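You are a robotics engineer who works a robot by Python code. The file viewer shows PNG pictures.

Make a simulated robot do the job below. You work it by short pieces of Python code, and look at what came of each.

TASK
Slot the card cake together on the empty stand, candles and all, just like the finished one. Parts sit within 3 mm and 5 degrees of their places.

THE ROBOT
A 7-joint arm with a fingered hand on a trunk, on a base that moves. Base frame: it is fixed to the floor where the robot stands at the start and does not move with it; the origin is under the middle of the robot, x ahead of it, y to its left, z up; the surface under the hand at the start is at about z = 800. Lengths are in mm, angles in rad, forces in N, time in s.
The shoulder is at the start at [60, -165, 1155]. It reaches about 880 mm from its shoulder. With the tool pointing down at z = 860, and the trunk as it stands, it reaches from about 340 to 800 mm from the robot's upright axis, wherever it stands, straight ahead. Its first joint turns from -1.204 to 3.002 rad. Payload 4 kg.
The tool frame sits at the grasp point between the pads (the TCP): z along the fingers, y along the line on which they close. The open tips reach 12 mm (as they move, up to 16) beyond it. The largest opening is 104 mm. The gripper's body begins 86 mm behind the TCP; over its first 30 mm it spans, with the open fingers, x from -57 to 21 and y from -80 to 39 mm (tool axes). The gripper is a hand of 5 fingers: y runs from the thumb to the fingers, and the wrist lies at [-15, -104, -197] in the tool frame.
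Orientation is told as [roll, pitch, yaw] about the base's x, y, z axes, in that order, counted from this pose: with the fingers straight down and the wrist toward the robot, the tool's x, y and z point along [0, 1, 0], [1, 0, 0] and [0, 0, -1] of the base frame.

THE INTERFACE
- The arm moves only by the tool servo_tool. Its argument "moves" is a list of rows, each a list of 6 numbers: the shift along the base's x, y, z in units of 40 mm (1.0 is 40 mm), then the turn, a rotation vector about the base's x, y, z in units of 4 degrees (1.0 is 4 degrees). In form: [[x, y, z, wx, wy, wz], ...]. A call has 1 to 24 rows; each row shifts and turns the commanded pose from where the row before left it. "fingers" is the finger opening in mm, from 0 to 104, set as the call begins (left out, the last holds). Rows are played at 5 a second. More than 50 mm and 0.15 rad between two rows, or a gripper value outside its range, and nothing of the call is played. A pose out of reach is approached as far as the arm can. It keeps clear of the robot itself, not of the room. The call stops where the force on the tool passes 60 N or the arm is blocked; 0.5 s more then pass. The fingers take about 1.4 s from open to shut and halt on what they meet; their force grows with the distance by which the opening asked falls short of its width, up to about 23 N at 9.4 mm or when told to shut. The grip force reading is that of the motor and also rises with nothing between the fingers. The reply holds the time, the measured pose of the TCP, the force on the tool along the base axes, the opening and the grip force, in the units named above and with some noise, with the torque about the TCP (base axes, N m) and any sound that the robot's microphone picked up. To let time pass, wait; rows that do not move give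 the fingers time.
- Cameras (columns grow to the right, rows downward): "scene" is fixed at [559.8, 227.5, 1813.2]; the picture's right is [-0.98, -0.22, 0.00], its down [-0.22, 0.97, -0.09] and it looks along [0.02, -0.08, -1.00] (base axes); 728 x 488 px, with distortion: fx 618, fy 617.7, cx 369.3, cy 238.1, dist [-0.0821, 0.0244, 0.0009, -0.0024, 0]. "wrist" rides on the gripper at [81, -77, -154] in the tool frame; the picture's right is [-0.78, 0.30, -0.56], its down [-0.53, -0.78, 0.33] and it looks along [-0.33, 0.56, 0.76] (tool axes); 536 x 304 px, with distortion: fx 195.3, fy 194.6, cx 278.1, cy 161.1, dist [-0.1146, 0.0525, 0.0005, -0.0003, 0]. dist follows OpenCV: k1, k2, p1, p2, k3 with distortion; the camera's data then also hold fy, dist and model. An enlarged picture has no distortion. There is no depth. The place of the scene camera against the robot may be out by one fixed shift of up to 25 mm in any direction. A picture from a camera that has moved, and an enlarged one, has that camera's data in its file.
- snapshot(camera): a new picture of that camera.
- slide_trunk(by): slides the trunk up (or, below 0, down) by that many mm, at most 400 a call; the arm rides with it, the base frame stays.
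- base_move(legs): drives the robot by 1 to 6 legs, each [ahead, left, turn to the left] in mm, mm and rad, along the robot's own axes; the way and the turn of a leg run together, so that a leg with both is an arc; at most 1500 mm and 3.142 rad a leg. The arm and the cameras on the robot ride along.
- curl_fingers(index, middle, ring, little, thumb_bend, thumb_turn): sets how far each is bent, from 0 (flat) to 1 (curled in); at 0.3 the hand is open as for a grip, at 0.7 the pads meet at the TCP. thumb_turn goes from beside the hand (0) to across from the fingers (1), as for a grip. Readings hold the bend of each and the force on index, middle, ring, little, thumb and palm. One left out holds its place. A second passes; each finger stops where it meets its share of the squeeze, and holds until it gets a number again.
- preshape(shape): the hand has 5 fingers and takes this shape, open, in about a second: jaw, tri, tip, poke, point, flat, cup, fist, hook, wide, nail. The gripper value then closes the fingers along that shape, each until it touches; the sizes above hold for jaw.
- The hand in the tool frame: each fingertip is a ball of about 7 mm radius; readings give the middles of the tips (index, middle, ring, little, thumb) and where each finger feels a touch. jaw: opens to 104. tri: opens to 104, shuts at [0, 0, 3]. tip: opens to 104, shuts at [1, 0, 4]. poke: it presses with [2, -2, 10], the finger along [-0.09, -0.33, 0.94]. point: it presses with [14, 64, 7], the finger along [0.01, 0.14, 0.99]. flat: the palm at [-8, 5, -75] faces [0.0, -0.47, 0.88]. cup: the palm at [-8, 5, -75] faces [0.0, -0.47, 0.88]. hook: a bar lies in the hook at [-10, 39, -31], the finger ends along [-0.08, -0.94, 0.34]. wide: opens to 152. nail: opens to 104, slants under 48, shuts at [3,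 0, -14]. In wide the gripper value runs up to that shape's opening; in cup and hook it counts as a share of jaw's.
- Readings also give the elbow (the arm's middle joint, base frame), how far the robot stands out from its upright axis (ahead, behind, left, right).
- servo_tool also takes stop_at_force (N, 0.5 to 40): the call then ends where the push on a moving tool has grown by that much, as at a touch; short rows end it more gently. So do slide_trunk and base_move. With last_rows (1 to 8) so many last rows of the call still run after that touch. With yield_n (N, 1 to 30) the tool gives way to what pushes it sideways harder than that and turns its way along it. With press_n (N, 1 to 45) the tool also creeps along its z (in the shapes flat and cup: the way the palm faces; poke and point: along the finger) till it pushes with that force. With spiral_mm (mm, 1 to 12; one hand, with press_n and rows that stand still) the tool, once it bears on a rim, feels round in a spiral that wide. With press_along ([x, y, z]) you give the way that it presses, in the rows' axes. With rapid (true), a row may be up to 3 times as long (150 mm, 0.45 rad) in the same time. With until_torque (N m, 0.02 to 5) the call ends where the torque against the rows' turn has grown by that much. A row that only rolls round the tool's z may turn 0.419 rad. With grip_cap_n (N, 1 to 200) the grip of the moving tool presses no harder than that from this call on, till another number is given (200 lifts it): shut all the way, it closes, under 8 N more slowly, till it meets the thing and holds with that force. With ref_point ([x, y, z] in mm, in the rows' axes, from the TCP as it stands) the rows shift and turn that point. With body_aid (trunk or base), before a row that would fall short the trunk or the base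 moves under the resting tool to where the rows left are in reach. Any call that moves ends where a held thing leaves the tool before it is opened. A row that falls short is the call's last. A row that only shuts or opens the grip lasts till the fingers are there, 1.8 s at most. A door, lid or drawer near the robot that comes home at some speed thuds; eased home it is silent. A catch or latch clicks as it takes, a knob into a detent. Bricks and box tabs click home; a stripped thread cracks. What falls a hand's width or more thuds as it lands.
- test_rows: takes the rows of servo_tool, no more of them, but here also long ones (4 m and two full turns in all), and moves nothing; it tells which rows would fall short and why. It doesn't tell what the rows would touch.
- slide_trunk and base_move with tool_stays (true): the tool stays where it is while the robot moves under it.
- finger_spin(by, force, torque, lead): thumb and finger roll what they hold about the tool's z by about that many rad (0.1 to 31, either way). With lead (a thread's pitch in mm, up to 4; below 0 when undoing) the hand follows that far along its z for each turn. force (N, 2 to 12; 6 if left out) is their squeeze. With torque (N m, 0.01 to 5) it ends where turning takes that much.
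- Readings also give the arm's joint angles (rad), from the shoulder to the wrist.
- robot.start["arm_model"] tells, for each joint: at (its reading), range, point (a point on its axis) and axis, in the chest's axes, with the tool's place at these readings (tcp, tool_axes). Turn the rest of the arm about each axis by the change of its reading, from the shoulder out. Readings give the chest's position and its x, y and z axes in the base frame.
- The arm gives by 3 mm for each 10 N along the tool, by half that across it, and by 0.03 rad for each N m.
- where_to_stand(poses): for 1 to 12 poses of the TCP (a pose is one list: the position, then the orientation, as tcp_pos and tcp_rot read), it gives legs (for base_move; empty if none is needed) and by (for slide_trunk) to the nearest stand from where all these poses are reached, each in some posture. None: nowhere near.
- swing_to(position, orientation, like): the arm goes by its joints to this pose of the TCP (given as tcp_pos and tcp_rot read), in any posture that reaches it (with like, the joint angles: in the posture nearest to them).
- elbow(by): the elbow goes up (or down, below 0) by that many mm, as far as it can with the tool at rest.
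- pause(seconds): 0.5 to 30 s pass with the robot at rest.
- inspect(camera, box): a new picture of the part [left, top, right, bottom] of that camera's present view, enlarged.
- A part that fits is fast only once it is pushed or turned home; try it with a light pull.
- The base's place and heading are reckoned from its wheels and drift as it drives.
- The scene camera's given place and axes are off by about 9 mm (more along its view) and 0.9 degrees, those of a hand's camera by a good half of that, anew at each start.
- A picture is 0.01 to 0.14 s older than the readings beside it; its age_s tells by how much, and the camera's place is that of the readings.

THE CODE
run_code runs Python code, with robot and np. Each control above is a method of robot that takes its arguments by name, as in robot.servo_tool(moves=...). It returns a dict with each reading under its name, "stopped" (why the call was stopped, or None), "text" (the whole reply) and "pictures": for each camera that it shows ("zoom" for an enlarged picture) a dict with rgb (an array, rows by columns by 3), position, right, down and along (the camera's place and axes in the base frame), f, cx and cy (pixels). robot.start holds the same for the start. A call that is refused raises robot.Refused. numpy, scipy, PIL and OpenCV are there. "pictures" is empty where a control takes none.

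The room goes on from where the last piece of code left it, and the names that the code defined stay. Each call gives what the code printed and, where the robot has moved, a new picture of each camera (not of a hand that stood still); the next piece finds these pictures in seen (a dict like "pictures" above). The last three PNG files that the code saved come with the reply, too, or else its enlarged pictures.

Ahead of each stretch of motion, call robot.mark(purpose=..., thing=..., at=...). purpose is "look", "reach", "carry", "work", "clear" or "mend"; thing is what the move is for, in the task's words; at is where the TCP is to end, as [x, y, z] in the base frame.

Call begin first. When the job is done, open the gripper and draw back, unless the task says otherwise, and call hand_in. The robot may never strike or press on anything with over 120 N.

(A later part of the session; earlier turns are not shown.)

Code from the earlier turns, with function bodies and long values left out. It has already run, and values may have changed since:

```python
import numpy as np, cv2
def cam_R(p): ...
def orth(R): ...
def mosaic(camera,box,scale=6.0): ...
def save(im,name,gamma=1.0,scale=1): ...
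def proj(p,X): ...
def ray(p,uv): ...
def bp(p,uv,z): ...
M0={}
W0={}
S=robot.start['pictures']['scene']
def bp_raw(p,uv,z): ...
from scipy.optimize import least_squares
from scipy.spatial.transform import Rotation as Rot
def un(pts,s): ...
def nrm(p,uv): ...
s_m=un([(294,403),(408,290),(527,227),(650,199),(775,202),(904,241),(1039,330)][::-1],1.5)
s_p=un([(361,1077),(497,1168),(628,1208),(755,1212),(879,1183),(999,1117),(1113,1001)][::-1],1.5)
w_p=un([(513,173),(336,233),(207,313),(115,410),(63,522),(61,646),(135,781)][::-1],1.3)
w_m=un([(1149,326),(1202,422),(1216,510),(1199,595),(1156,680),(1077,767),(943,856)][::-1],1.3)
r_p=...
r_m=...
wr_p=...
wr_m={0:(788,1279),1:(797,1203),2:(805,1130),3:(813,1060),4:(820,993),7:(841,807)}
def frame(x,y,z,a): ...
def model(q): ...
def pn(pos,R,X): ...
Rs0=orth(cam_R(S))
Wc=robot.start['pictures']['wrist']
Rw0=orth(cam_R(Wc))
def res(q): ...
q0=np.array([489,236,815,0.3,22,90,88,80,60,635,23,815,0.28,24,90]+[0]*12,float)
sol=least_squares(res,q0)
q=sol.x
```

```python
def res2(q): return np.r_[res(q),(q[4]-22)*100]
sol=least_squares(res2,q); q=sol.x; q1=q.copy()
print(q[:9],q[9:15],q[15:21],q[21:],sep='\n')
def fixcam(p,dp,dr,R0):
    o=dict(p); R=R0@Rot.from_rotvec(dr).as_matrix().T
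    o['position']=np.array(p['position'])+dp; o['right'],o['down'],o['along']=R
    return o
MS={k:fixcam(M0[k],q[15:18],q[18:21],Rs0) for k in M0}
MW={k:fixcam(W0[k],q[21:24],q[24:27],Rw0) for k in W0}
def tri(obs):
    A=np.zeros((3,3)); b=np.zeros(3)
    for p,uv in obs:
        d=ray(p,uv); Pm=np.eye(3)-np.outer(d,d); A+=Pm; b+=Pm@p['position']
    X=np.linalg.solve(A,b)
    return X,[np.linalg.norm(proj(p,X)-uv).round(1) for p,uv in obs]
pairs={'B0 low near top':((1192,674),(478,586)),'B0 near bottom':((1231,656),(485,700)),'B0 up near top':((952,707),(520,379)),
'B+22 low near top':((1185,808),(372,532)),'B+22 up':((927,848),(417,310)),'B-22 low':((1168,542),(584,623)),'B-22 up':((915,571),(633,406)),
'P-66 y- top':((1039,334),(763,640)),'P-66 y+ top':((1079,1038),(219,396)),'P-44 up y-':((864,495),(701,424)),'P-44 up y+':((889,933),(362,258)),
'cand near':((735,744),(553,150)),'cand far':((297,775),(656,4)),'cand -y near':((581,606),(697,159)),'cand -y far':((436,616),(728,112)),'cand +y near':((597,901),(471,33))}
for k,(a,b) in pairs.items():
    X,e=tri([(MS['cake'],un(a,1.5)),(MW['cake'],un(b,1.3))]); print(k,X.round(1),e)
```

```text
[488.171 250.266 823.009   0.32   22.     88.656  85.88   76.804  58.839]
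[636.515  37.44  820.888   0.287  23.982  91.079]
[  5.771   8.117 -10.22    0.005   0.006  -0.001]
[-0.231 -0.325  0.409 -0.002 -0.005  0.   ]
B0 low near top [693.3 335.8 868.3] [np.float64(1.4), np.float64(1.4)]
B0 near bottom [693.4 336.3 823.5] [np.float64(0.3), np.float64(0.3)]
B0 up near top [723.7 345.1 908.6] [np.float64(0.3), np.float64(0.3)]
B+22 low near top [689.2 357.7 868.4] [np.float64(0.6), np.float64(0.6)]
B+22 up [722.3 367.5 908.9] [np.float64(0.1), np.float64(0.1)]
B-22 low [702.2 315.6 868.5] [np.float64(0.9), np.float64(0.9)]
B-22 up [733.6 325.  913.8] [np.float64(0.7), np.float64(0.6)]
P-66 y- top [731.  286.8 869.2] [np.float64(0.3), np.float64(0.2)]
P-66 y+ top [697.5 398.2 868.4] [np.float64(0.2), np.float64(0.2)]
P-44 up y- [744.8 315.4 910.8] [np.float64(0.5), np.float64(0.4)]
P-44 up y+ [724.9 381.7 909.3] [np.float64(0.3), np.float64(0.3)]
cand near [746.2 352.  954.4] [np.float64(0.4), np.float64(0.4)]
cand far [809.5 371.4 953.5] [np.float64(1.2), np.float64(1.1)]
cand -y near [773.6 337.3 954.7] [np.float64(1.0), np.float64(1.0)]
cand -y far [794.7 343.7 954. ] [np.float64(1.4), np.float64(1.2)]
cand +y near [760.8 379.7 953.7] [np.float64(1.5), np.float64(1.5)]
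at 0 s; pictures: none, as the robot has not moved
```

```python
Bl={-3:((294,342),(1000,290)),-2:((193,482),(1117,411)),-1:((145,618),(1168,542)),0:((134,752),(1192,674)),1:((157,886),(1185,808)),2:((217,1016),(1137,947)),3:((332,1141),(1036,1088))}
Bu={-2:((369,471),(803,440)),-1:((270,620),(915,571)),0:((248,760),(952,707)),1:((282,897),(927,848)),2:((396,1030),(834,996))}
Pl={3:((250,393),(282,1097)),2:((377,275),(421,1197)),1:((506,212),(557,1243)),0:((636,185),(691,1249)),-1:((768,193),(824,1222)),-2:((901,237),(954,1157)),-3:((1039,334),(1079,1038))}
Pu={2:((313,536),(333,974)),1:((446,420),(478,1071)),0:((582,381),(618,1089)),-1:((722,399),(756,1050)),-2:((864,495),(889,933))}
def resc(z):
    o,R=frame(z[0],z[1],823,z[2]); h1,h2,R1,R2,du,dv=z[3:9]; r=[]
    for j,(a,b) in Bl.items():
        L=np.sqrt(R1**2-(22*j)**2); r+=[proj(MS['cake'],o+R@[L,22*j,h1])-un(a,1.5),proj(MS['cake'],o+R@[-L,22*j,h1])-un(b,1.5)]
    for j,(a,b) in Bu.items():
        L=np.sqrt(R2**2-(22*j-dv)**2); r+=[proj(MS['cake'],o+R@[du+L,22*j,h2])-un(a,1.5),proj(MS['cake'],o+R@[du-L,22*j,h2])-un(b,1.5)]
    for j,(a,b) in Pl.items():
        L=np.sqrt(R1**2-(22*j)**2); r+=[proj(MS['cake'],o+R@[22*j,-L,h1])-un(a,1.5),proj(MS['cake'],o+R@[22*j,L,h1])-un(b,1.5)]
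    for j,(a,b) in Pu.items():
        L=np.sqrt(R2**2-(22*j-du)**2); r+=[proj(MS['cake'],o+R@[22*j,dv-L,h2])-un(a,1.5),proj(MS['cake'],o+R@[22*j,dv+L,h2])-un(b,1.5)]
    return np.concatenate(r)
sc=least_squares(resc,[778,362,0.29,45,86,88,56,0,0]); print(sc.x, np.abs(sc.fun).max(), sc.fun.std())
oc,Rc=frame(sc.x[0],sc.x[1],823,sc.x[2])
for a in [(735,744),(297,775),(581,606),(436,616),(597,901),(450,911)]:
    print('candle tip',((bp(MS['cake'],un(a,1.5),954)-oc)@Rc).round(1))
for a in [(823,716),(408,747),(677,588),(538,598),(692,866),(553,876)]:
    print('candle front',((bp(MS['cake'],un(a,1.5),823+sc.x[4])-oc)@Rc).round(1))
# rack cards: top corner points in the scene mosaic, cut with each card's plane
orr,Rr=frame(*q[9:13])
def onplane(p,uv,o,n):
    d=ray(p,uv); return p['position']+d*(((o-p['position'])@n)/(d@n))[...,None]
cards={13:[(110,138),(143,781),(81,223),(102,627),(91,384),(94,473)],12:[(208,120),(241,773),(192,204),(213,615)],11:[(296,160),(327,736),(277,277),(291,548)],10:[(395,122),(429,712),(392,237),(407,511)],
9:[(477,105),(516,769),(464,181),(490,620),(469,276),(485,537)],8:[(577,97),(617,755),(580,179),(604,592)],7:[(672,124),(709,724),(681,240),(698,512)],6:[(752,98),(794,747),(752,180),(778,586),(762,344),(768,431)],
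5:[(854,69),(897,748),(869,144),(898,588)],4:[(937,120),(977,700),(949,234),(967,506)],3:[(1040,170),(1071,627)],2:[(1161,617)],1:[(1254,613)],0:[(1351,593)]}
for i,pts in cards.items():
    zs=[]
    out=[]
    for k,a in enumerate(pts):
        X=onplane(MS['rack'],np.array(a,float),orr+Rr@[(i-6.5)*q[13],0,0],Rr[:,0])
        out.append(tuple(((X-orr)@Rr)[1:].round(1).tolist()))
    print(i,out)
```

```text
[777.532 361.761   0.294  43.754  84.111  88.122  55.985   0.019  -0.038] 6.762062766342979 1.1143778744087616
candle tip [-32.7  -0.1 131. ]
candle tip [ 33.3  -0.3 131. ]
candle tip [-10.6 -22.4 131. ]
candle tip [ 11.3 -22.5 131. ]
candle tip [-10.8  21.7 131. ]
candle tip [ 11.3  21.6 131. ]
candle front [-35.5  -0.2  84.1]
candle front [30.6 -0.2 84.1]
candle front [-13.4 -22.1  84.1]
candle front [  8.8 -22.2  84.1]
candle front [-13.5  21.8  84.1]
candle front [ 8.6 21.8 84.1]
13 [(-82.6, 39.7), (85.4, 38.9), (-47.5, 85.6), (53.0, 84.4), (-7.8, 83.0), (14.8, 84.8)]
12 [(-89.0, 29.2), (84.0, 31.5), (-57.0, 63.2), (48.1, 63.9)]
11 [(-73.2, 41.3), (77.3, 42.0), (-29.7, 89.8), (37.7, 90.9)]
10 [(-88.2, 20.0), (69.4, 18.6), (-50.5, 44.5), (21.3, 45.7)]
9 [(-83.0, 46.8), (89.4, 46.4), (-47.3, 101.5), (60.0, 100.2), (-23.5, 103.1), (39.9, 100.7)]
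8 [(-95.2, 9.5), (82.7, 9.5), (-69.7, 20.1), (41.9, 25.7)]
7 [(-98.5, -30.9), (71.6, -22.9), (-71.0, -51.3), (7.5, -50.1)]
6 [(200.2, 950.0), (205.9, 949.7), (205.8, 967.1), (207.6, 967.4), (206.7, 967.9), (207.0, 967.4)]
5 [(-67.8, 105.3), (95.1, 83.5), (-25.4, 185.3), (72.2, 179.4)]
4 [(-83.3, 7.7), (74.1, 8.6), (-46.0, 29.8), (25.4, 26.2)]
3 [(-58.0, 42.5), (60.8, 37.8)]
2 [(58.7, 31.1)]
1 [(59.4, 32.3)]
0 [(57.4, 42.1)]
at 0 s; pictures: none, as the robot has not moved
```

```python
import time
ost,Rst=frame(*q[0:4])
wpts={13:[(494,272),(905,453),(628,246),(885,368)],12:[(485,314),(912,497),(624,296),(891,416)],11:[(491,391),(875,546),(650,377),(833,455)],10:[(500,448),(893,601),(663,443),(850,518)],
9:[(421,494),(890,663),(557,472),(873,595)],8:[(418,556),(890,715),(569,543),(865,650)],7:[(430,632),(863,769),(608,631),(812,697)],6:[(374,698),(864,837),(529,681),(837,775)],
5:[(349,767),(878,906),(497,757),(855,859)],4:[(361,855),(827,963),(550,851),(771,906)],3:[(415,946),(784,1025)],2:[(383,1038),(761,1104)],1:[(360,1127),(751,1183)],0:[(347,1217),(755,1266)]}
for i in range(13,-1,-1):
    c=cards[i]; w=wpts[i]
    prs=[(c[1],w[0]),(c[0],w[1]),(c[3],w[2]),(c[2],w[3])] if i>3 else [(c[-1],w[0])]
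    out=[]
    for a,b in prs:
        X,e=tri([(MS['rack'],np.array(a,float)),(MW['rack'],un(b,1.2))])
        out.append(((X-orr)@Rr-[(i-6.5)*q[13],0,0]).round(1).tolist()+[float(e[0])])
    print(i,out)
cs=[(432,149),(441,337),(450,528),(459,719),(468,913),(477,1107)]; cw=[(1111,270),(1052,239),(992,204),(929,169),(861,131),(791,92)]
CT=[]
for a,b in zip(cs,cw):
    X,e=tri([(MS['cand'],un(a,1.5)),(MW['rack'],un(b,1.2))]); print('candle',X.round(1),((X-orr)@Rr).round(1),e); CT.append(X)
for a,b in [((529,170),(1072,338)),((579,1263),(709,151))]:
    X,e=tri([(MS['cand'],un(a,1.5)),(MW['rack'],un(b,1.2))]); print('cslot',X.round(1),((X-orr)@Rr).round(1),e)
for a in [(287,20),(345,1400)]: print('wall/table edge',((bp(MS['cand'],un(a,1.5),805)-orr)@Rr).round(1))
poses=[[487,-7,860,0,0,0.287],[786,82,900,0,0,0.287],[425,229,860,0,0,0.32],[551,271,860,0,0,0.32],[509,188,860,0,0,1.89],[467,313,860,0,0,1.89],[488,250,1020,0,0,1.89],[488,250,1040,0,0,0.32]]
print(robot.where_to_stand(poses=poses))
print(robot.where_to_stand(poses=poses+[list(CT[0])+[0,0,0.287],list(CT[5])+[0,0,0.287]]))
```

```text
13 [[1.1, 84.7, 32.7, 0.5], [1.2, -84.6, 33.2, 0.0], [2.0, 51.0, 73.5, 0.0], [2.3, -51.3, 73.1, 0.8]]
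12 [[-1.8, 85.4, 43.4, 0.6], [-2.1, -84.5, 43.5, 0.3], [-3.0, 51.2, 83.1, 1.4], [-3.2, -50.8, 84.1, 0.5]]
11 [[1.2, 75.7, 32.7, 1.0], [1.1, -76.0, 32.5, 0.5], [2.4, 34.3, 72.9, 0.2], [2.1, -34.4, 73.7, 1.4]]
10 [[-2.6, 71.5, 44.0, 6.4], [-2.2, -81.4, 42.2, 0.3], [-3.8, 28.7, 83.1, 0.4], [-4.1, -39.5, 84.1, 0.0]]
9 [[1.0, 87.8, 33.8, 0.0], [1.0, -87.6, 33.1, 0.9], [2.3, 55.8, 72.5, 2.1], [2.1, -56.9, 71.7, 3.6]]
8 [[-1.6, 85.9, 42.8, 4.5], [-1.7, -84.7, 43.0, 0.1], [-3.0, 51.3, 83.7, 3.1], [-3.1, -51.2, 83.5, 0.2]]
7 [[-1.6, 78.3, 43.8, 9.7], [-1.8, -76.0, 43.0, 0.3], [-3.1, 33.9, 84.1, 0.3], [-3.1, -33.7, 85.2, 0.7]]
6 [[1.2, 85.6, 32.9, 3.9], [1.2, -84.4, 33.6, 0.2], [2.4, 51.2, 74.2, 1.9], [2.5, -50.9, 74.3, 0.2]]
5 [[-1.1, 88.4, 41.9, 5.2], [-1.8, -87.6, 42.8, 0.4], [-2.8, 56.3, 84.2, 1.8], [-3.2, -55.9, 83.1, 1.0]]
4 [[1.2, 77.1, 33.7, 1.9], [1.3, -75.4, 33.7, 0.3], [2.4, 34.7, 74.1, 0.0], [2.3, -34.0, 74.5, 0.3]]
3 [[0.3, 60.0, 44.3, 7.3]]
2 [[0.2, 58.7, 33.1, 1.2]]
1 [[0.1, 59.1, 33.5, 1.8]]
0 [[0.5, 58.1, 44.8, 1.2]]
candle [969.3 -46.7 871. ] [ 295.4 -174.8   50.1] [np.float64(0.7), np.float64(0.3)]
candle [960.2 -14.7 869.6] [ 295.7 -141.5   48.7] [np.float64(1.5), np.float64(0.7)]
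candle [949.9  18.1 870.8] [ 295.1 -107.2   49.9] [np.float64(2.6), np.float64(1.2)]
candle [940.1  50.2 870.9] [294.8 -73.6  50. ] [np.float64(3.1), np.float64(1.5)]
candle [930.1  82.8 871.1] [294.4 -39.4  50.2] [np.float64(4.6), np.float64(2.3)]
candle [920.2 115.  871.3] [294.1  -5.8  50.4] [np.float64(4.7), np.float64(2.5)]
cslot [972.3 -60.8 822.5] [ 294.3 -189.2    1.6] [np.float64(1.5), np.float64(0.7)]
cslot [914.7 130.4 821.9] [293.1  10.5   1. ] [np.float64(0.9), np.float64(0.5)]
wall/table edge [ 343.  -228.   -15.9]
wall/table edge [341.5  29.7 -15.9]
{'stopped': None, 'text': 'legs: [[150.0, 75.0, 0.0]]\nby: 100.0', 'legs': [[150.0, 75.0, 0.0]], 'by': 100.0, 'pictures': {}}
{'stopped': None, 'text': 'legs: [[300.0, -75.0, 0.0], [0.0, 0.0, 0.524]]\nby: 100.0', 'legs': [[300.0, -75.0, 0.0], [0.0, 0.0, 0.524]], 'by': 100.0, 'pictures': {}}
at 0 s; pictures: scene, wrist
```

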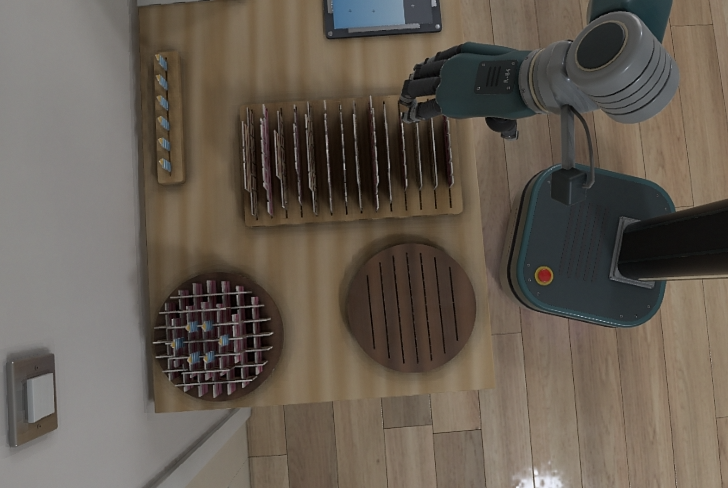

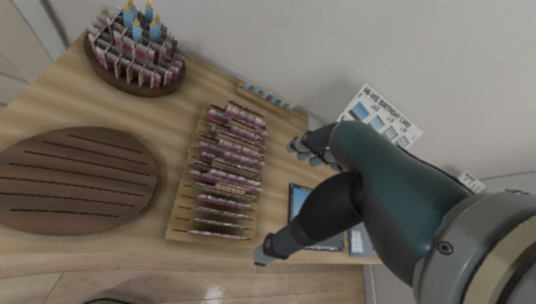

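```python
AM=robot.start['arm_model']
J0=np.array(AM['at']); JR=np.array(AM['range']); JP=np.array(AM['point']); JA=np.array(AM['axis']); JA/=np.linalg.norm(JA,axis=1,keepdims=True)
T0=np.array(AM['tcp']); TA=orth(np.array(AM['tool_axes'])).T
RT0=np.array([[0,1,0],[1,0,0],[0,0,-1]],float).T
def Rtool(rpy): return Rot.from_euler('xyz',rpy).as_matrix()@RT0
def rpy_of(R): return Rot.from_matrix(R@RT0.T).as_euler('xyz')
def fk(j,full=False):
    R=np.eye(3); t=np.zeros(3); pts=[]; axs=[]
    for i in range(7):
        pts.append(R@JP[i]+t); axs.append(R@JA[i])
        Ri=Rot.from_rotvec(JA[i]*(j[i]-J0[i])).as_matrix()
        t=R@(JP[i]-Ri@JP[i])+t; R=R@Ri
    if full: return R@T0+t,R@TA,np.array(pts),np.array(axs)
    return R@T0+t,R@TA
def ik(p,R,j=None):
    j=J0.copy() if j is None else j.copy()
    mid=JR.mean(1); half=(JR[:,1]-JR[:,0])/2
    for it in range(150):
        P,Rr_,pts,axs=fk(j,True)
        e=np.r_[(p-P)/300,Rot.from_matrix(R@Rr_.T).as_rotvec()]
        Jm=np.vstack([np.cross(axs,P-pts).T/300,axs.T])
        Ji=Jm.T@np.linalg.inv(Jm@Jm.T+1e-4*np.eye(6))
        g=-((j-mid)/half)**5*0.2
        dj=Ji@e+(np.eye(7)-Ji@Jm)@g
        n=np.abs(dj).max()
        if n>0.2: dj*=0.2/n
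        j=np.clip(j+dj,JR[:,0],JR[:,1])
        if n<2e-4: break
    return j,np.linalg.norm(e[:3])*300+np.linalg.norm(e[3:])*300,np.minimum(j-JR[:,0],JR[:,1]-j).min(),pts[3]
TH=0.287
def uv2w(u,v,z): return np.array([u*np.cos(TH)-v*np.sin(TH),u*np.sin(TH)+v*np.cos(TH),z])
PS={'r0':(465,-144,862,0),'r0h':(465,-144,940,0),'r13':(777,-144,890,0),'r13h':(777,-144,1000,0),'s0':(473,102,862,0),'s6':(605,102,862,0),'sh':(539,102,1020,0),'b-':(539,36,862,1.6),'b+':(539,168,862,1.6),'bh':(539,102,1020,1.6),'c0':(916,-319,860,0),'c5':(916,-150,860,0),'ch':(916,-319,940,0)}
def evalstand(u,v,hd,dz,keys=None):
    c=uv2w(u,v,1156+dz); Rb=Rot.from_euler('z',TH+hd).as_matrix(); out=[]
    for k,(a,b,z,yw) in PS.items():
        if keys and k not in keys: continue
        j,e,m,el=ik(Rb.T@(uv2w(a,b,z)-c),Rb.T@Rtool([0,0,TH+yw]))
        out.append(f"{k}:{'ok' if e<2 else 'X%d'%e} m{m:.2f} e{j[3]:.1f} z{el[2]+1156+dz:.0f}")
    print((u,v,hd,dz),' | '.join(out))
for st in [(0,0,-0.287,0),(60,30,0,0),(60,30,0,100),(100,30,0,50),(100,80,0,100),(150,0,0,0),(150,0,0,100),(110,0,0.3,50)]: evalstand(*st)
z=robot.inspect(camera='wrist',box=[0,200,400,304])
z=robot.inspect(camera='scene',box=[440,140,728,440])
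```

```text
(0, 0, -0.287, 0) r0:ok m0.42 e2.1 z1118 | r0h:ok m0.38 e2.1 z1176 | r13:X27 m0.00 e0.0 z1118 | r13h:X19 m0.00 e0.0 z1176 | s0:ok m0.29 e1.7 z1168 | s6:ok m0.20 e1.2 z1139 | sh:ok m0.30 e1.5 z1267 | b-:X372 m0.00 e1.1 z1040 | b+:X357 m0.00 e0.8 z1064 | bh:X298 m0.00 e1.0 z1122 | c0:X343 m0.00 e0.0 z1062 | c5:X207 m0.16 e0.3 z1073 | ch:X311 m0.00 e0.0 z1103
(60, 30, 0, 0) r0:ok m0.07 e2.4 z1095 | r0h:ok m0.01 e2.5 z1138 | r13:ok m0.67 e1.2 z1148 | r13h:ok m0.57 e1.3 z1195 | s0:ok m0.36 e2.2 z1192 | s6:ok m0.58 e1.8 z1161 | sh:ok m0.52 e2.0 z1287 | b-:X274 m0.00 e1.7 z1031 | b+:X205 m0.00 e1.6 z1064 | bh:X182 m0.00 e1.7 z1084 | c0:X248 m0.12 e0.2 z1087 | c5:X115 m0.00 e0.1 z1091 | ch:X221 m0.11 e0.2 z1131
(60, 30, 0, 100) r0:ok m0.00 e2.3 z1134 | r0h:ok m0.10 e2.4 z1182 | r13:ok m0.73 e1.1 z1201 | r13h:ok m0.66 e1.2 z1252 | s0:ok m0.30 e2.0 z1204 | s6:ok m0.38 e1.6 z1193 | sh:ok m0.51 e2.0 z1319 | b-:X326 m0.00 e1.6 z1104 | b+:X252 m0.00 e1.4 z1126 | bh:X213 m0.00 e1.7 z1161 | c0:X305 m0.14 e0.3 z1130 | c5:X175 m0.00 e0.0 z1133 | ch:X258 m0.12 e0.2 z1176
(100, 30, 0, 50) r0:ok m0.03 e2.5 z1111 | r0h:X62 m0.00 e2.5 z1161 | r13:ok m0.71 e1.4 z1174 | r13h:ok m0.73 e1.5 z1224 | s0:ok m0.33 e2.2 z1208 | s6:ok m0.45 e1.8 z1181 | sh:ok m0.38 e2.1 z1321 | b-:X260 m0.00 e1.8 z1091 | b+:X169 m0.00 e1.7 z1129 | bh:X158 m0.00 e1.9 z1127 | c0:X215 m0.00 e0.0 z1115 | c5:X52 m0.12 e0.3 z1126 | ch:X177 m0.00 e0.0 z1160
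(100, 80, 0, 100) r0:X12 m0.00 e2.3 z1140 | r0h:ok m0.02 e2.5 z1218 | r13:ok m0.72 e1.3 z1202 | r13h:ok m0.65 e1.4 z1250 | s0:ok m0.18 e2.2 z1195 | s6:ok m0.28 e1.8 z1186 | sh:ok m0.29 e2.2 z1314 | b-:X329 m0.00 e1.7 z1110 | b+:X219 m0.00 e1.7 z1153 | bh:X204 m0.00 e1.9 z1153 | c0:X299 m0.00 e0.0 z1134 | c5:X132 m0.16 e0.3 z1145 | ch:X258 m0.11 e0.2 z1183
(150, 0, 0, 0) r0:X154 m0.00 e2.5 z1089 | r0h:X213 m0.00 e2.5 z1139 | r13:ok m0.67 e1.7 z1144 | r13h:ok m0.82 e1.7 z1197 | s0:ok m0.24 e2.3 z1226 | s6:ok m0.54 e2.0 z1185 | sh:ok m0.34 e2.2 z1331 | b-:X161 m0.00 e2.0 z1102 | b+:X61 m0.00 e1.9 z1150 | bh:X81 m0.00 e2.0 z1110 | c0:X10 m0.00 e0.7 z1110 | c5:ok m0.52 e0.9 z1126 | ch:ok m0.00 e0.8 z1148
(150, 0, 0, 100) r0:X130 m0.00 e2.5 z1129 | r0h:X121 m0.00 e2.5 z1174 | r13:ok m0.48 e1.6 z1192 | r13h:ok m0.69 e1.7 z1249 | s0:ok m0.35 e2.1 z1215 | s6:ok m0.36 e1.8 z1203 | sh:ok m0.33 e2.2 z1359 | b-:X178 m0.00 e1.9 z1209 | b+:X38 m0.00 e1.7 z1257 | bh:X98 m0.00 e2.0 z1223 | c0:X135 m0.00 e0.2 z1153 | c5:ok m0.46 e0.7 z1170 | ch:X18 m0.00 e0.6 z1199
(110, 0, 0.3, 50) r0:X111 m0.00 e2.5 z1178 | r0h:X214 m0.00 e2.5 z1248 | r13:ok m0.58 e1.7 z1166 | r13h:ok m0.76 e1.7 z1204 | s0:ok m0.23 e2.3 z1214 | s6:ok m0.41 e2.0 z1178 | sh:ok m0.25 e2.3 z1318 | b-:X189 m0.00 e2.0 z1151 | b+:X51 m0.00 e1.9 z1208 | bh:X99 m0.00 e2.1 z1153 | c0:X66 m0.00 e0.5 z1131 | c5:ok m0.49 e0.9 z1152 | ch:X24 m0.00 e0.7 z1173
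at 0 s; pictures: 060_zoom.png, 061_zoom.png
```

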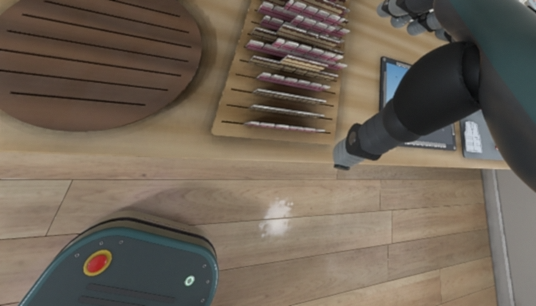

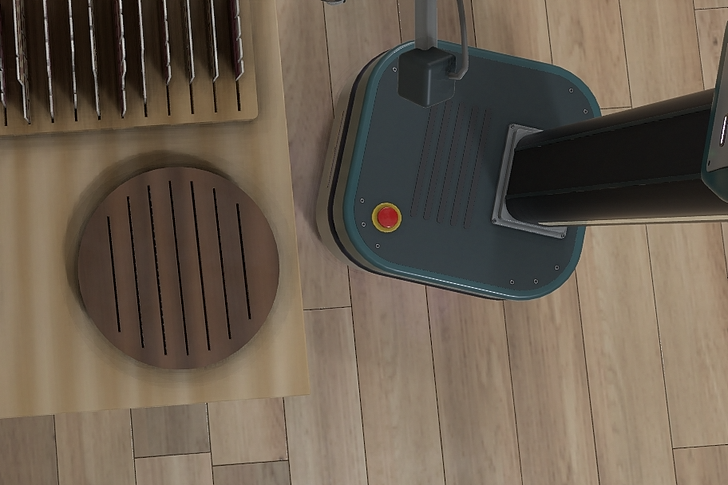

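```python
def track(stand,way,j=None,verbose=True):
    u,v,hd,dz=stand
    c=uv2w(u,v,1156+dz); Rb=Rot.from_euler('z',TH+hd).as_matrix()
    prev=None; res_=[]
    for w in way:
        w=np.array(w,float)
        steps=[w] if prev is None else [prev+(w-prev)*t for t in np.linspace(0,1,7)[1:]]
        for s in steps:
            j,e,m,el=ik(Rb.T@(uv2w(*s[:3])-c),Rb.T@Rtool([0,0,TH+s[3]]),j)
        prev=w
        if verbose: print(w,'err %.0f m %.2f'%(e,m),j.round(2),(Rb@el+c).round(0))
        res_.append((e,m))
    return res_
for st in [(60,30,0,50),(60,60,-0.287,50),(100,100,-0.287,100)]:
    print(st)
    track(st,[(539,-144,1000,0),(539,0,1020,0.8),(539,102,1020,1.6),(539,36,862,1.6),(539,168,862,1.6)])
    track(st,[(539,-144,1000,0),(539,0,1020,-0.8),(539,102,1020,-1.54),(539,36,862,-1.54),(539,168,862,-1.54)])
print(JR)
```

```text
(60, 30, 0, 50)
[ 539. -144. 1000.    0.] err 0 m 0.26 [ 1.52  1.15 -1.55  2.26 -2.19  1.29 -1.95] [ 385. -341. 1200.]
[ 539.     0.  1020.     0.8] err 0 m 0.40 [ 1.68  0.87 -1.66  2.1  -1.83  0.95 -2.61] [ 444. -265. 1231.]
[ 539.   102.  1020.     1.6] err 198 m 0.00 [ 1.26  0.46 -1.13  1.7  -1.54  1.31 -3.  ] [ 477. -138. 1121.]
[539.   36.  862.    1.6] err 299 m 0.00 [ 1.05  0.61 -1.28  1.64 -1.56  1.07 -3.  ] [ 445. -196. 1070.]
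[539.  168.  862.    1.6] err 226 m 0.00 [ 1.23  0.32 -1.53  1.5  -1.58  0.9  -3.  ] [ 473.  -90. 1098.]
[ 539. -144. 1000.    0.] err 0 m 0.26 [ 1.52  1.15 -1.55  2.26 -2.19  1.29 -1.95] [ 385. -341. 1200.]
[ 539.     0.  1020.    -0.8] err 0 m 0.41 [ 2.04  0.33 -2.03  1.99 -1.73  1.6  -0.75] [ 460. -100. 1346.]
[ 539.    102.   1020.     -1.54] err 0 m 0.22 [ 1.99 -0.11 -2.05  1.42 -1.21  1.78 -0.27] [ 432.   47. 1335.]
[539.    36.   862.    -1.54] err 0 m 0.32 [ 1.62  0.05 -2.09  1.51 -1.58  1.69 -0.16] [ 476.    2. 1215.]
[539.   168.   862.    -1.54] err 0 m 0.10 [ 1.5  -0.31 -2.    1.05 -1.58  1.81 -0.25] [ 421.  110. 1177.]
(60, 60, -0.287, 50)
[ 539. -144. 1000.    0.] err 0 m 0.43 [ 1.63  0.83 -1.67  2.08 -2.13  1.16 -2.04] [ 342. -326. 1220.]
[ 539.     0.  1020.     0.8] err 0 m 0.21 [ 1.69  0.57 -1.68  1.93 -1.69  0.87 -2.79] [ 393. -254. 1242.]
[ 539.   102.  1020.     1.6] err 254 m 0.00 [ 1.28  0.14 -1.14  1.5  -1.52  1.39 -3.  ] [ 425. -117. 1118.]
[539.   36.  862.    1.6] err 358 m 0.00 [ 1.08  0.28 -1.28  1.41 -1.56  1.21 -3.  ] [ 394. -163. 1056.]
[539.  168.  862.    1.6] err 297 m 0.00 [ 1.17  0.   -1.46  1.29 -1.56  1.05 -3.  ] [ 412.  -71. 1077.]
[ 539. -144. 1000.    0.] err 0 m 0.43 [ 1.63  0.83 -1.67  2.08 -2.13  1.16 -2.04] [ 342. -326. 1220.]
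[ 539.     0.  1020.    -0.8] err 0 m 0.48 [ 2.01  0.1  -1.96  1.86 -1.76  1.52 -0.89] [ 409. -104. 1344.]
[ 539.    102.   1020.     -1.54] err 0 m 0.05 [ 1.96 -0.35 -1.96  1.28 -1.29  1.81 -0.42] [ 389.   45. 1319.]
[539.    36.   862.    -1.54] err 0 m 0.21 [ 1.58 -0.2  -2.04  1.36 -1.67  1.72 -0.33] [ 428.   -5. 1200.]
[539.   168.   862.    -1.54] err 118 m 0.00 [ 1.4  -0.4  -1.91  0.94 -1.78  1.88 -0.4 ] [ 398.   61. 1148.]
(100, 100, -0.287, 100)
[ 539. -144. 1000.    0.] err 0 m 0.34 [ 1.42  1.01 -1.61  2.17 -2.27  1.11 -2.1 ] [ 321. -316. 1228.]
[ 539.     0.  1020.     0.8] err 0 m 0.23 [ 1.67  0.72 -1.82  2.07 -1.81  0.76 -2.77] [ 392. -248. 1280.]
[ 539.   102.  1020.     1.6] err 254 m 0.00 [ 1.19  0.32 -1.2   1.71 -1.54  1.31 -3.  ] [ 433. -127. 1141.]
[539.   36.  862.    1.6] err 378 m 0.00 [ 1.    0.42 -1.33  1.52 -1.56  1.12 -3.  ] [ 395. -160. 1088.]
[539.  168.  862.    1.6] err 292 m 0.00 [ 1.13  0.16 -1.59  1.46 -1.58  0.92 -3.  ] [ 432.  -74. 1113.]
[ 539. -144. 1000.    0.] err 0 m 0.34 [ 1.42  1.01 -1.61  2.17 -2.27  1.11 -2.1 ] [ 321. -316. 1228.]
[ 539.     0.  1020.    -0.8] err 0 m 0.46 [ 1.92  0.21 -2.03  2.06 -1.91  1.53 -0.77] [ 443.  -93. 1365.]
[ 539.    102.   1020.     -1.54] err 0 m 0.17 [ 1.91 -0.23 -2.    1.55 -1.35  1.72 -0.24] [ 436.   56. 1357.]
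[539.    36.   862.    -1.54] err 0 m 0.32 [ 1.49 -0.08 -2.1   1.53 -1.78  1.68 -0.21] [ 460.    4. 1220.]
[539.   168.   862.    -1.54] err 4 m 0.00 [ 1.35 -0.4  -2.    1.17 -1.79  1.81 -0.24] [ 421.  111. 1182.]
[[-1.152  2.967]
 [-0.401  2.566]
 [-2.566  2.566]
 [ 0.035  2.513]
 [-2.862  2.862]
 [-2.007  2.007]
 [-3.002  3.002]]
at 0 s; pictures: none, as the robot has not moved
```

```python
way=[(465,-144,940,0),(465,-144,862,0),(473,102,862,0),(605,102,862,0),(777,-144,1000,0),(777,-144,890,0),(539,102,1020,-1.54),(539,36,862,-1.54),(539,168,862,-1.54)]
def track_fast(stand,way):
    u,v,hd,dz=stand
    c=uv2w(u,v,1156+dz); Rb=Rot.from_euler('z',TH+hd).as_matrix(); j=None; out=[]
    for s in way:
        j,e,m,el=ik(Rb.T@(uv2w(*s[:3])-c),Rb.T@Rtool([0,0,TH+s[3]]),j)
        out.append(m if e<2 else -e/100)
    return np.array(out)
t=time.time(); best=[]
for u in (20,60):
  for v in (0,60,120):
    for hd in (-0.15,0.15,0.4):
      for dz in (0,80):
        o=track_fast((u,v,hd,dz),way); best.append((o.min(),(u,v,hd,dz),o.round(2)))
best.sort(key=lambda x:-x[0])
for b in best[:12]: print(b)
print(time.time()-t)
```

```text
(np.float64(0.16681671662903794), (60, 120, -0.15, 80), array([0.21, 0.22, 0.21, 0.38, 0.33, 0.34, 0.29, 0.35, 0.17]))
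(np.float64(0.1589237160433905), (60, 120, -0.15, 0), array([0.16, 0.21, 0.27, 0.55, 0.28, 0.34, 0.25, 0.33, 0.18]))
(np.float64(0.1551774220411537), (20, 120, 0.15, 0), array([0.16, 0.21, 0.22, 0.51, 0.26, 0.32, 0.2 , 0.29, 0.27]))
(np.float64(0.14737416403596582), (20, 120, 0.15, 80), array([0.21, 0.15, 0.16, 0.35, 0.31, 0.33, 0.25, 0.33, 0.3 ]))
(np.float64(0.11618273980959337), (20, 60, 0.15, 80), array([0.14, 0.12, 0.27, 0.4 , 0.48, 0.54, 0.24, 0.33, 0.26]))
(np.float64(0.09884608288710028), (20, 120, -0.15, 0), array([0.29, 0.33, 0.39, 0.6 , 0.1 , 0.12, 0.22, 0.32, 0.15]))
(np.float64(0.08789020067937692), (20, 120, 0.4, 0), array([0.09, 0.15, 0.09, 0.45, 0.29, 0.37, 0.12, 0.21, 0.26]))
(np.float64(0.08608799445774817), (20, 60, 0.15, 0), array([0.09, 0.14, 0.32, 0.55, 0.42, 0.5 , 0.19, 0.29, 0.23]))
(np.float64(0.07315613974404256), (20, 0, 0.15, 80), array([0.12, 0.07, 0.38, 0.46, 0.62, 0.69, 0.2 , 0.31, 0.15]))
(np.float64(0.0590017392165052), (20, 0, 0.15, 0), array([0.06, 0.11, 0.45, 0.6 , 0.55, 0.65, 0.14, 0.28, 0.16]))
(np.float64(0.03771637239144576), (60, 120, 0.15, 0), array([0.04, 0.09, 0.11, 0.46, 0.38, 0.47, 0.22, 0.29, 0.29]))
(np.float64(0.02206761665491186), (20, 120, -0.15, 80), array([0.34, 0.29, 0.25, 0.44, 0.12, 0.02, 0.26, 0.34, 0.13]))
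7.321477651596069
at 0 s; pictures: none, as the robot has not moved
```

```python
LOG=[]
def show(r,keys=('clock','tcp_pos','tcp_rot','contact_force','ft_torque','width','grip_force','finger forces','fingertips','joint angles','stopped')):
    global last
    last=r
    print(' | '.join(f"{k}: {r.get(k)}" for k in keys if k in r))
def w2uv(X):
    X=np.asarray(X,float); return np.stack([X[...,0]*np.cos(TH)+X[...,1]*np.sin(TH),-X[...,0]*np.sin(TH)+X[...,1]*np.cos(TH),X[...,2]],-1)
c0=orr+Rr@[-6.5*24,0,36]
robot.mark(purpose='reach',thing='short pink card',at=c0.tolist())
r=robot.preshape(shape='tri'); show(r)
tgt=uv2w(45,120,0)[:2]-np.array([1.4,3.5]); h=TH/2
v=np.array([[np.cos(h),np.sin(h)],[-np.sin(h),np.cos(h)]])@tgt/(np.sin(h)/h)
r=robot.base_move(legs=[[float(v[0]),float(v[1]),TH]],tool_stays=True); print(r['text']); last=r
```

```text
clock: 0.9 | tcp_pos: [497.0, 34.8, 1120.3] | tcp_rot: [0.002, 0.004, -0.001] | contact_force: [0.2, -0.4, 0.7] | ft_torque: [0.01, -0.02, -0.02] | width: 102.0 | grip_force: 0.0 | finger forces: [0.1, 0.0, 0.0, 0.1, 0.0, 0.0] | fingertips: [[8.3, 58.0, 3.2], [-8.9, 59.1, 4.1], [-25.3, -7.6, -49.6], [-35.3, -8.8, -55.8], [0.0, -59.0, 2.0]] | joint angles: [1.836, 0.429, -1.353, 1.916, -1.88, 1.733, -1.717] | stopped: None
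clock: 4.2
tcp_pos: [497.6, 35.6, 1119.4]
tcp_rot: [0.004, 0.004, 0.01]
contact_force: [-0.3, 0.2, 0.2]
ft_torque: [0.04, 0.0, -0.01]
width: 102.0
grip_force: 0.0
shape: tri
bend: [0.31, 0.3, 0.95, 0.96, 0.3, 0.97]
finger forces: [0.1, 0.0, 0.0, 0.0, 0.1, 0.0]
fingertips: [[8.3, 58.0, 3.2], [-8.9, 59.1, 4.1], [-25.1, -6.6, -55.5], [-35.5, -8.2, -62.2], [-0.5, -59.8, 2.5]]
joint angles: [1.813, 1.171, -1.241, 2.236, -1.789, 1.784, -1.89]
elbow: [334.2, -267.4, 1196.9]
trunk travel left (down, up): [-650.0, 260.0]
robot x, y, heading: [7.6, 124.9, 0.288]
stands out: [517.0, 240.0, 240.0, 545.0]
chest position: [10.6, 122.2, 1155.2]
chest axes: [[0.9585, 0.2852, -0.0018], [-0.2852, 0.9585, 0.0032], [0.0027, -0.0026, 1.0]]
at 4 s; pictures: scene, wrist
```

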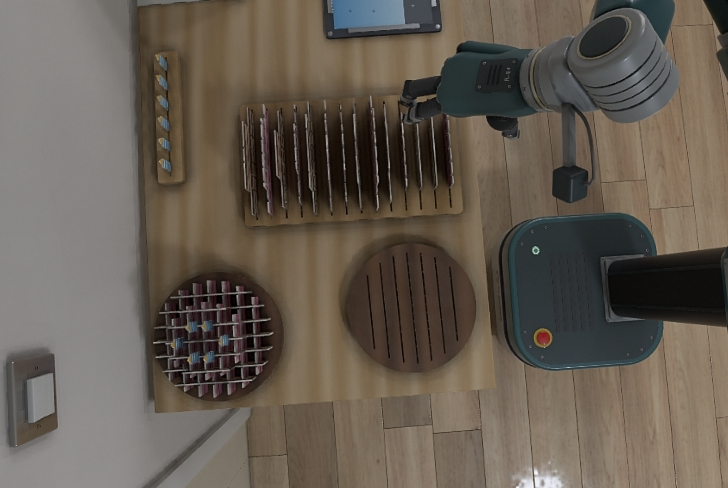

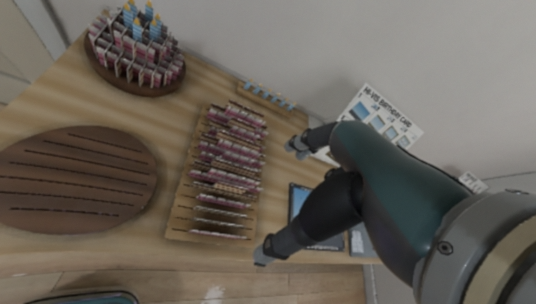

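```python
from scipy.interpolate import CubicSpline, PchipInterpolator
def pose(r=None):
    r=r or last
    return np.array(r['tcp_pos'],float),Rtool(r['tcp_rot'])
CMD=list(pose())
def rows_path(way,vmax=40.,wmax=0.13,ease=True,p0=None,R0=None,nmin=1):
    """way: list of (pos,R); polyline with rounded corners, eased speed."""
    p0=CMD[0] if p0 is None else p0; R0=CMD[1] if R0 is None else R0
    X=[np.r_[p0,0,0,0]]+[np.r_[np.asarray(p,float),Rot.from_matrix(R@R0.T).as_rotvec()] for p,R in way]
    X=np.array(X)
    d=np.maximum(np.linalg.norm(np.diff(X[:,:3],axis=0),axis=1)/vmax,np.linalg.norm(np.diff(X[:,3:],axis=0),axis=1)/wmax)
    d=np.maximum(d,1e-6); s=np.r_[0,np.cumsum(d)]
    f=PchipInterpolator(s,X) if len(X)>2 else (lambda t:X[0]+(X[1]-X[0])*(np.asarray(t)/s[-1])[:,None])
    n=max(nmin,int(np.ceil(s[-1]+(1.0 if ease and s[-1]>1.5 else 0))))
    while True:
        w=np.ones(n)
        if ease and n>=3: w[0]=w[-1]=0.5
        t=np.r_[0,np.cumsum(w)]/w.sum()*s[-1]
        Y=f(t); Rs=Rot.from_rotvec(Y[:,3:])
        dp=np.diff(Y[:,:3],axis=0); dr=(Rs[1:]*Rs[:-1].inv()).as_rotvec()
        if np.linalg.norm(dp,axis=1).max()<min(49,vmax*1.25) and np.linalg.norm(dr,axis=1).max()<0.147: break
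        n+=1
    return np.c_[dp/40,dr/np.radians(4)].tolist()
def play(rows,quiet=False,**kw):
    global last
    r=robot.servo_tool(moves=rows,**kw); last=r
    if r['stopped']:
        CMD[0],CMD[1]=pose(r)
    else:
        for a in rows:
            CMD[0]=CMD[0]+np.array(a[:3])*40; CMD[1]=Rot.from_rotvec(np.array(a[3:])*np.radians(4)).as_matrix()@CMD[1]
    LOG.append((r['clock'],CMD[0].copy(),CMD[1].copy(),r['tcp_pos'],r['tcp_rot']))
    if not quiet:
        p,R=pose(r)
        print(f"t{r['clock']} tcp {r['tcp_pos']} {r['tcp_rot']} lag {(p-CMD[0]).round(1)} {Rot.from_matrix(R@CMD[1].T).as_rotvec().round(3)} F {r['contact_force']} T {r['ft_torque']} w {r['width']} ff {r['finger forces']} stop {r['stopped']}")
        extra=[l for l in r['text'].split('\n') if l.split(':')[0] not in ('clock','tcp_pos','tcp_rot','contact_force','ft_torque','width','grip_force','shape','bend','finger forces','fingertips','joint angles','elbow','trunk travel left (down, up)','robot x, y, heading','stands out','chest position','chest axes')]
        if extra: print('   ',extra)
    return r
def go(way,vmax=40.,wmax=0.13,nmin=1,hold=0,**kw):
    rows=rows_path(way,vmax,wmax,nmin=nmin)+[[0]*6]*hold
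    return play(rows,**kw)
def grab_wrist(box=(0,0,536,304),scale=3.0):
    m=mosaic('wrist',list(box),scale); m['tcp']=pose(); m['tips']=np.array(last['fingertips']); m['cmd']=(CMD[0].copy(),CMD[1].copy())
    return m
VIEWS=[]
t=time.time(); VIEWS.append(grab_wrist((0,0,400,304),3)); print(time.time()-t)
Rr0=Rtool([0,0,q[12]])
r=go([(c0+[0,0,130],Rr0)],fingers=20)
print(r['fingertips'])
VIEWS.append(grab_wrist((0,0,536,304),3))
save(VIEWS[-1]['rgb'],'a.png',0.7)
```

```text
6.388990163803101
t6.5 tcp [485.8, -6.1, 987.8] [0.002, -0.004, 0.284] lag [-1.1  0.6  0.9] [ 0.003 -0.003 -0.003] F [-0.7, 0.3, 0.5] T [0.01, 0.0, -0.01] w 19.8 ff [0.0, 0.0, 0.0, 0.0, 0.1, 0.0] stop None
    ["joints allow a turn about the tool's z of: [5.411, -0.524]"]
[[9.0, 16.6, 4.5], [-8.6, 17.2, 4.3], [-25.1, -6.6, -55.5], [-35.5, -8.2, -62.2], [0.2, -17.7, 2.9]]
at 6 s; pictures: scene, wrist, a.png
```

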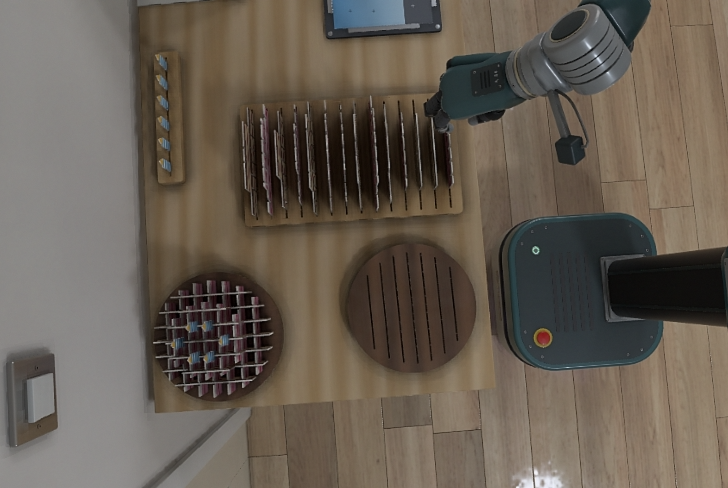

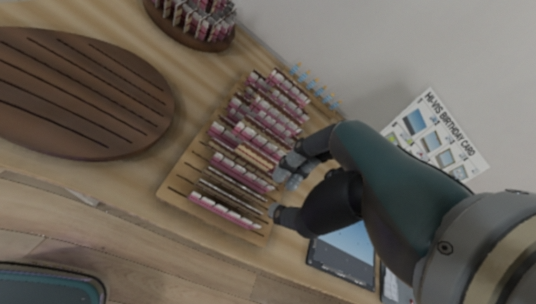

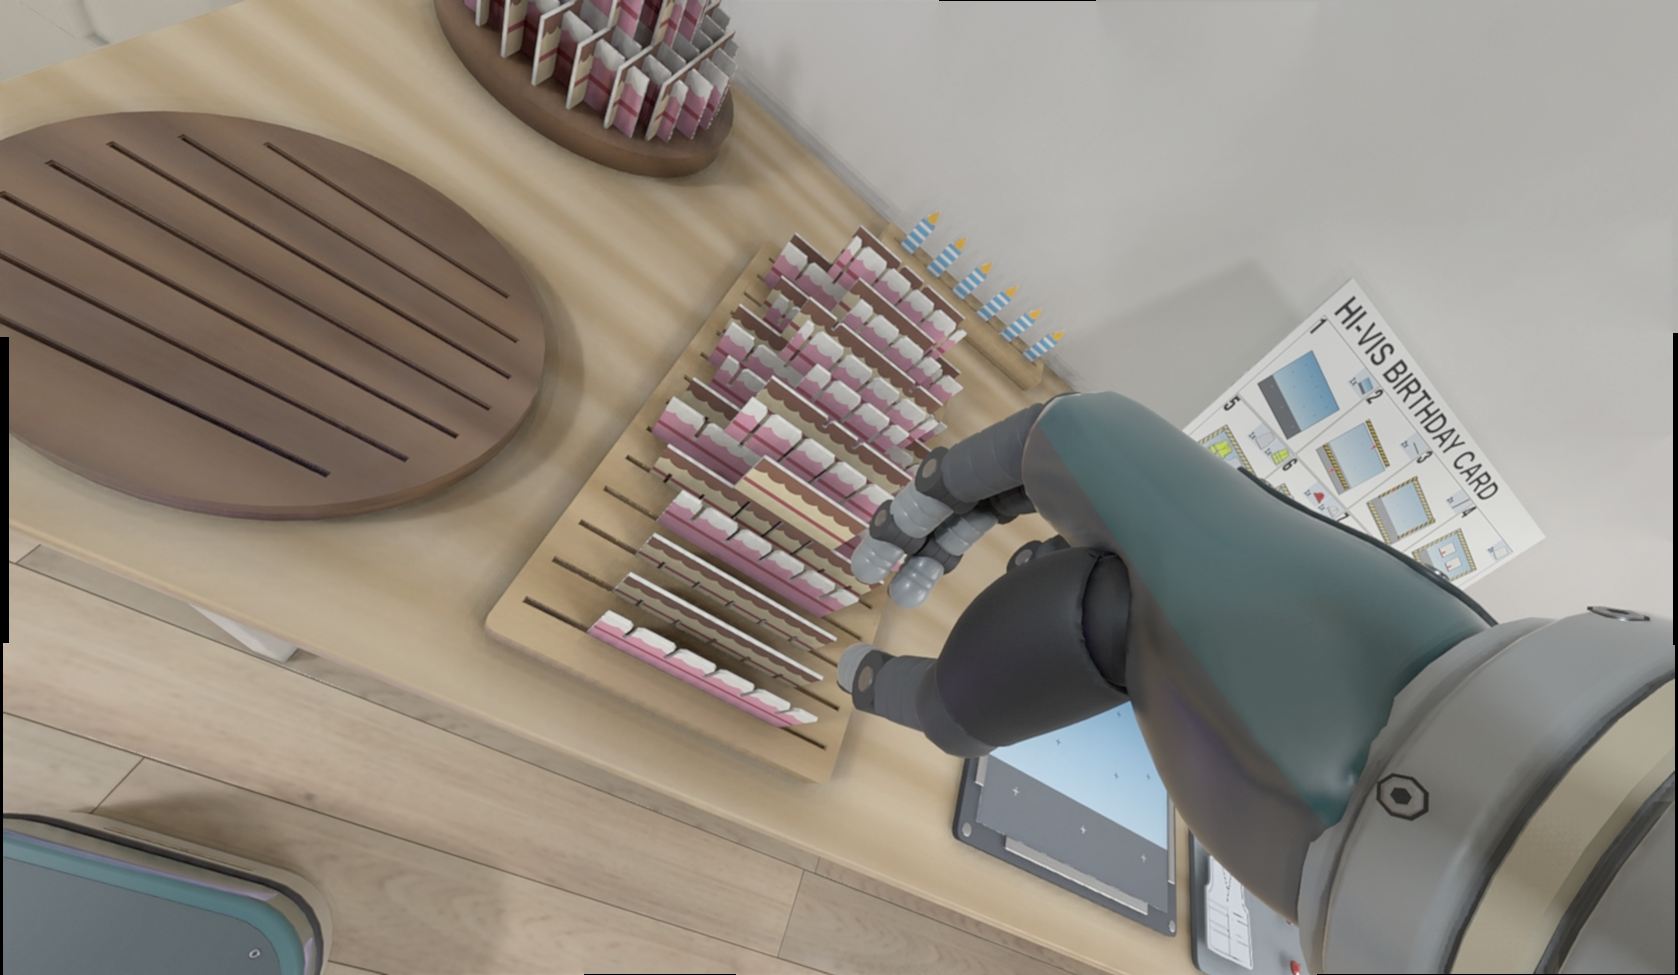

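```python
mf=mosaic('wrist',[262,120,380,250],6); save(mf['rgb'],'a.png',0.6,1.3)
ms=mosaic('scene',[405,50,530,150],6); save(ms['rgb'],'b.png',0.5,1.6)
mc=mosaic('wrist',[165,125,285,245],6); save(mc['rgb'],'c.png',0.8,1.8)
p,R=pose()
tips=np.array(last['fingertips'])
print((proj(mf,p+tips@R.T)*1.3).round(0))
msf=fixcam(ms,q[15:18],q[18:21],Rs0)
print((proj(msf,p+tips@R.T)*1.6).round(0))
print(mf['cx'],mf['cy'],mc['cx'],mc['cy'])
```

```text
[[109. 475.]
 [215. 538.]
 [640. 688.]
 [767. 742.]
 [ 85. 751.]]
[[457. 828.]
 [443. 705.]
 [679. 447.]
 [694. 352.]
 [697. 749.]]
104.36871397694526 257.38899521531107 716.1239162380604 228.07408135896293
at 6 s; pictures: a.png, b.png, c.png
```

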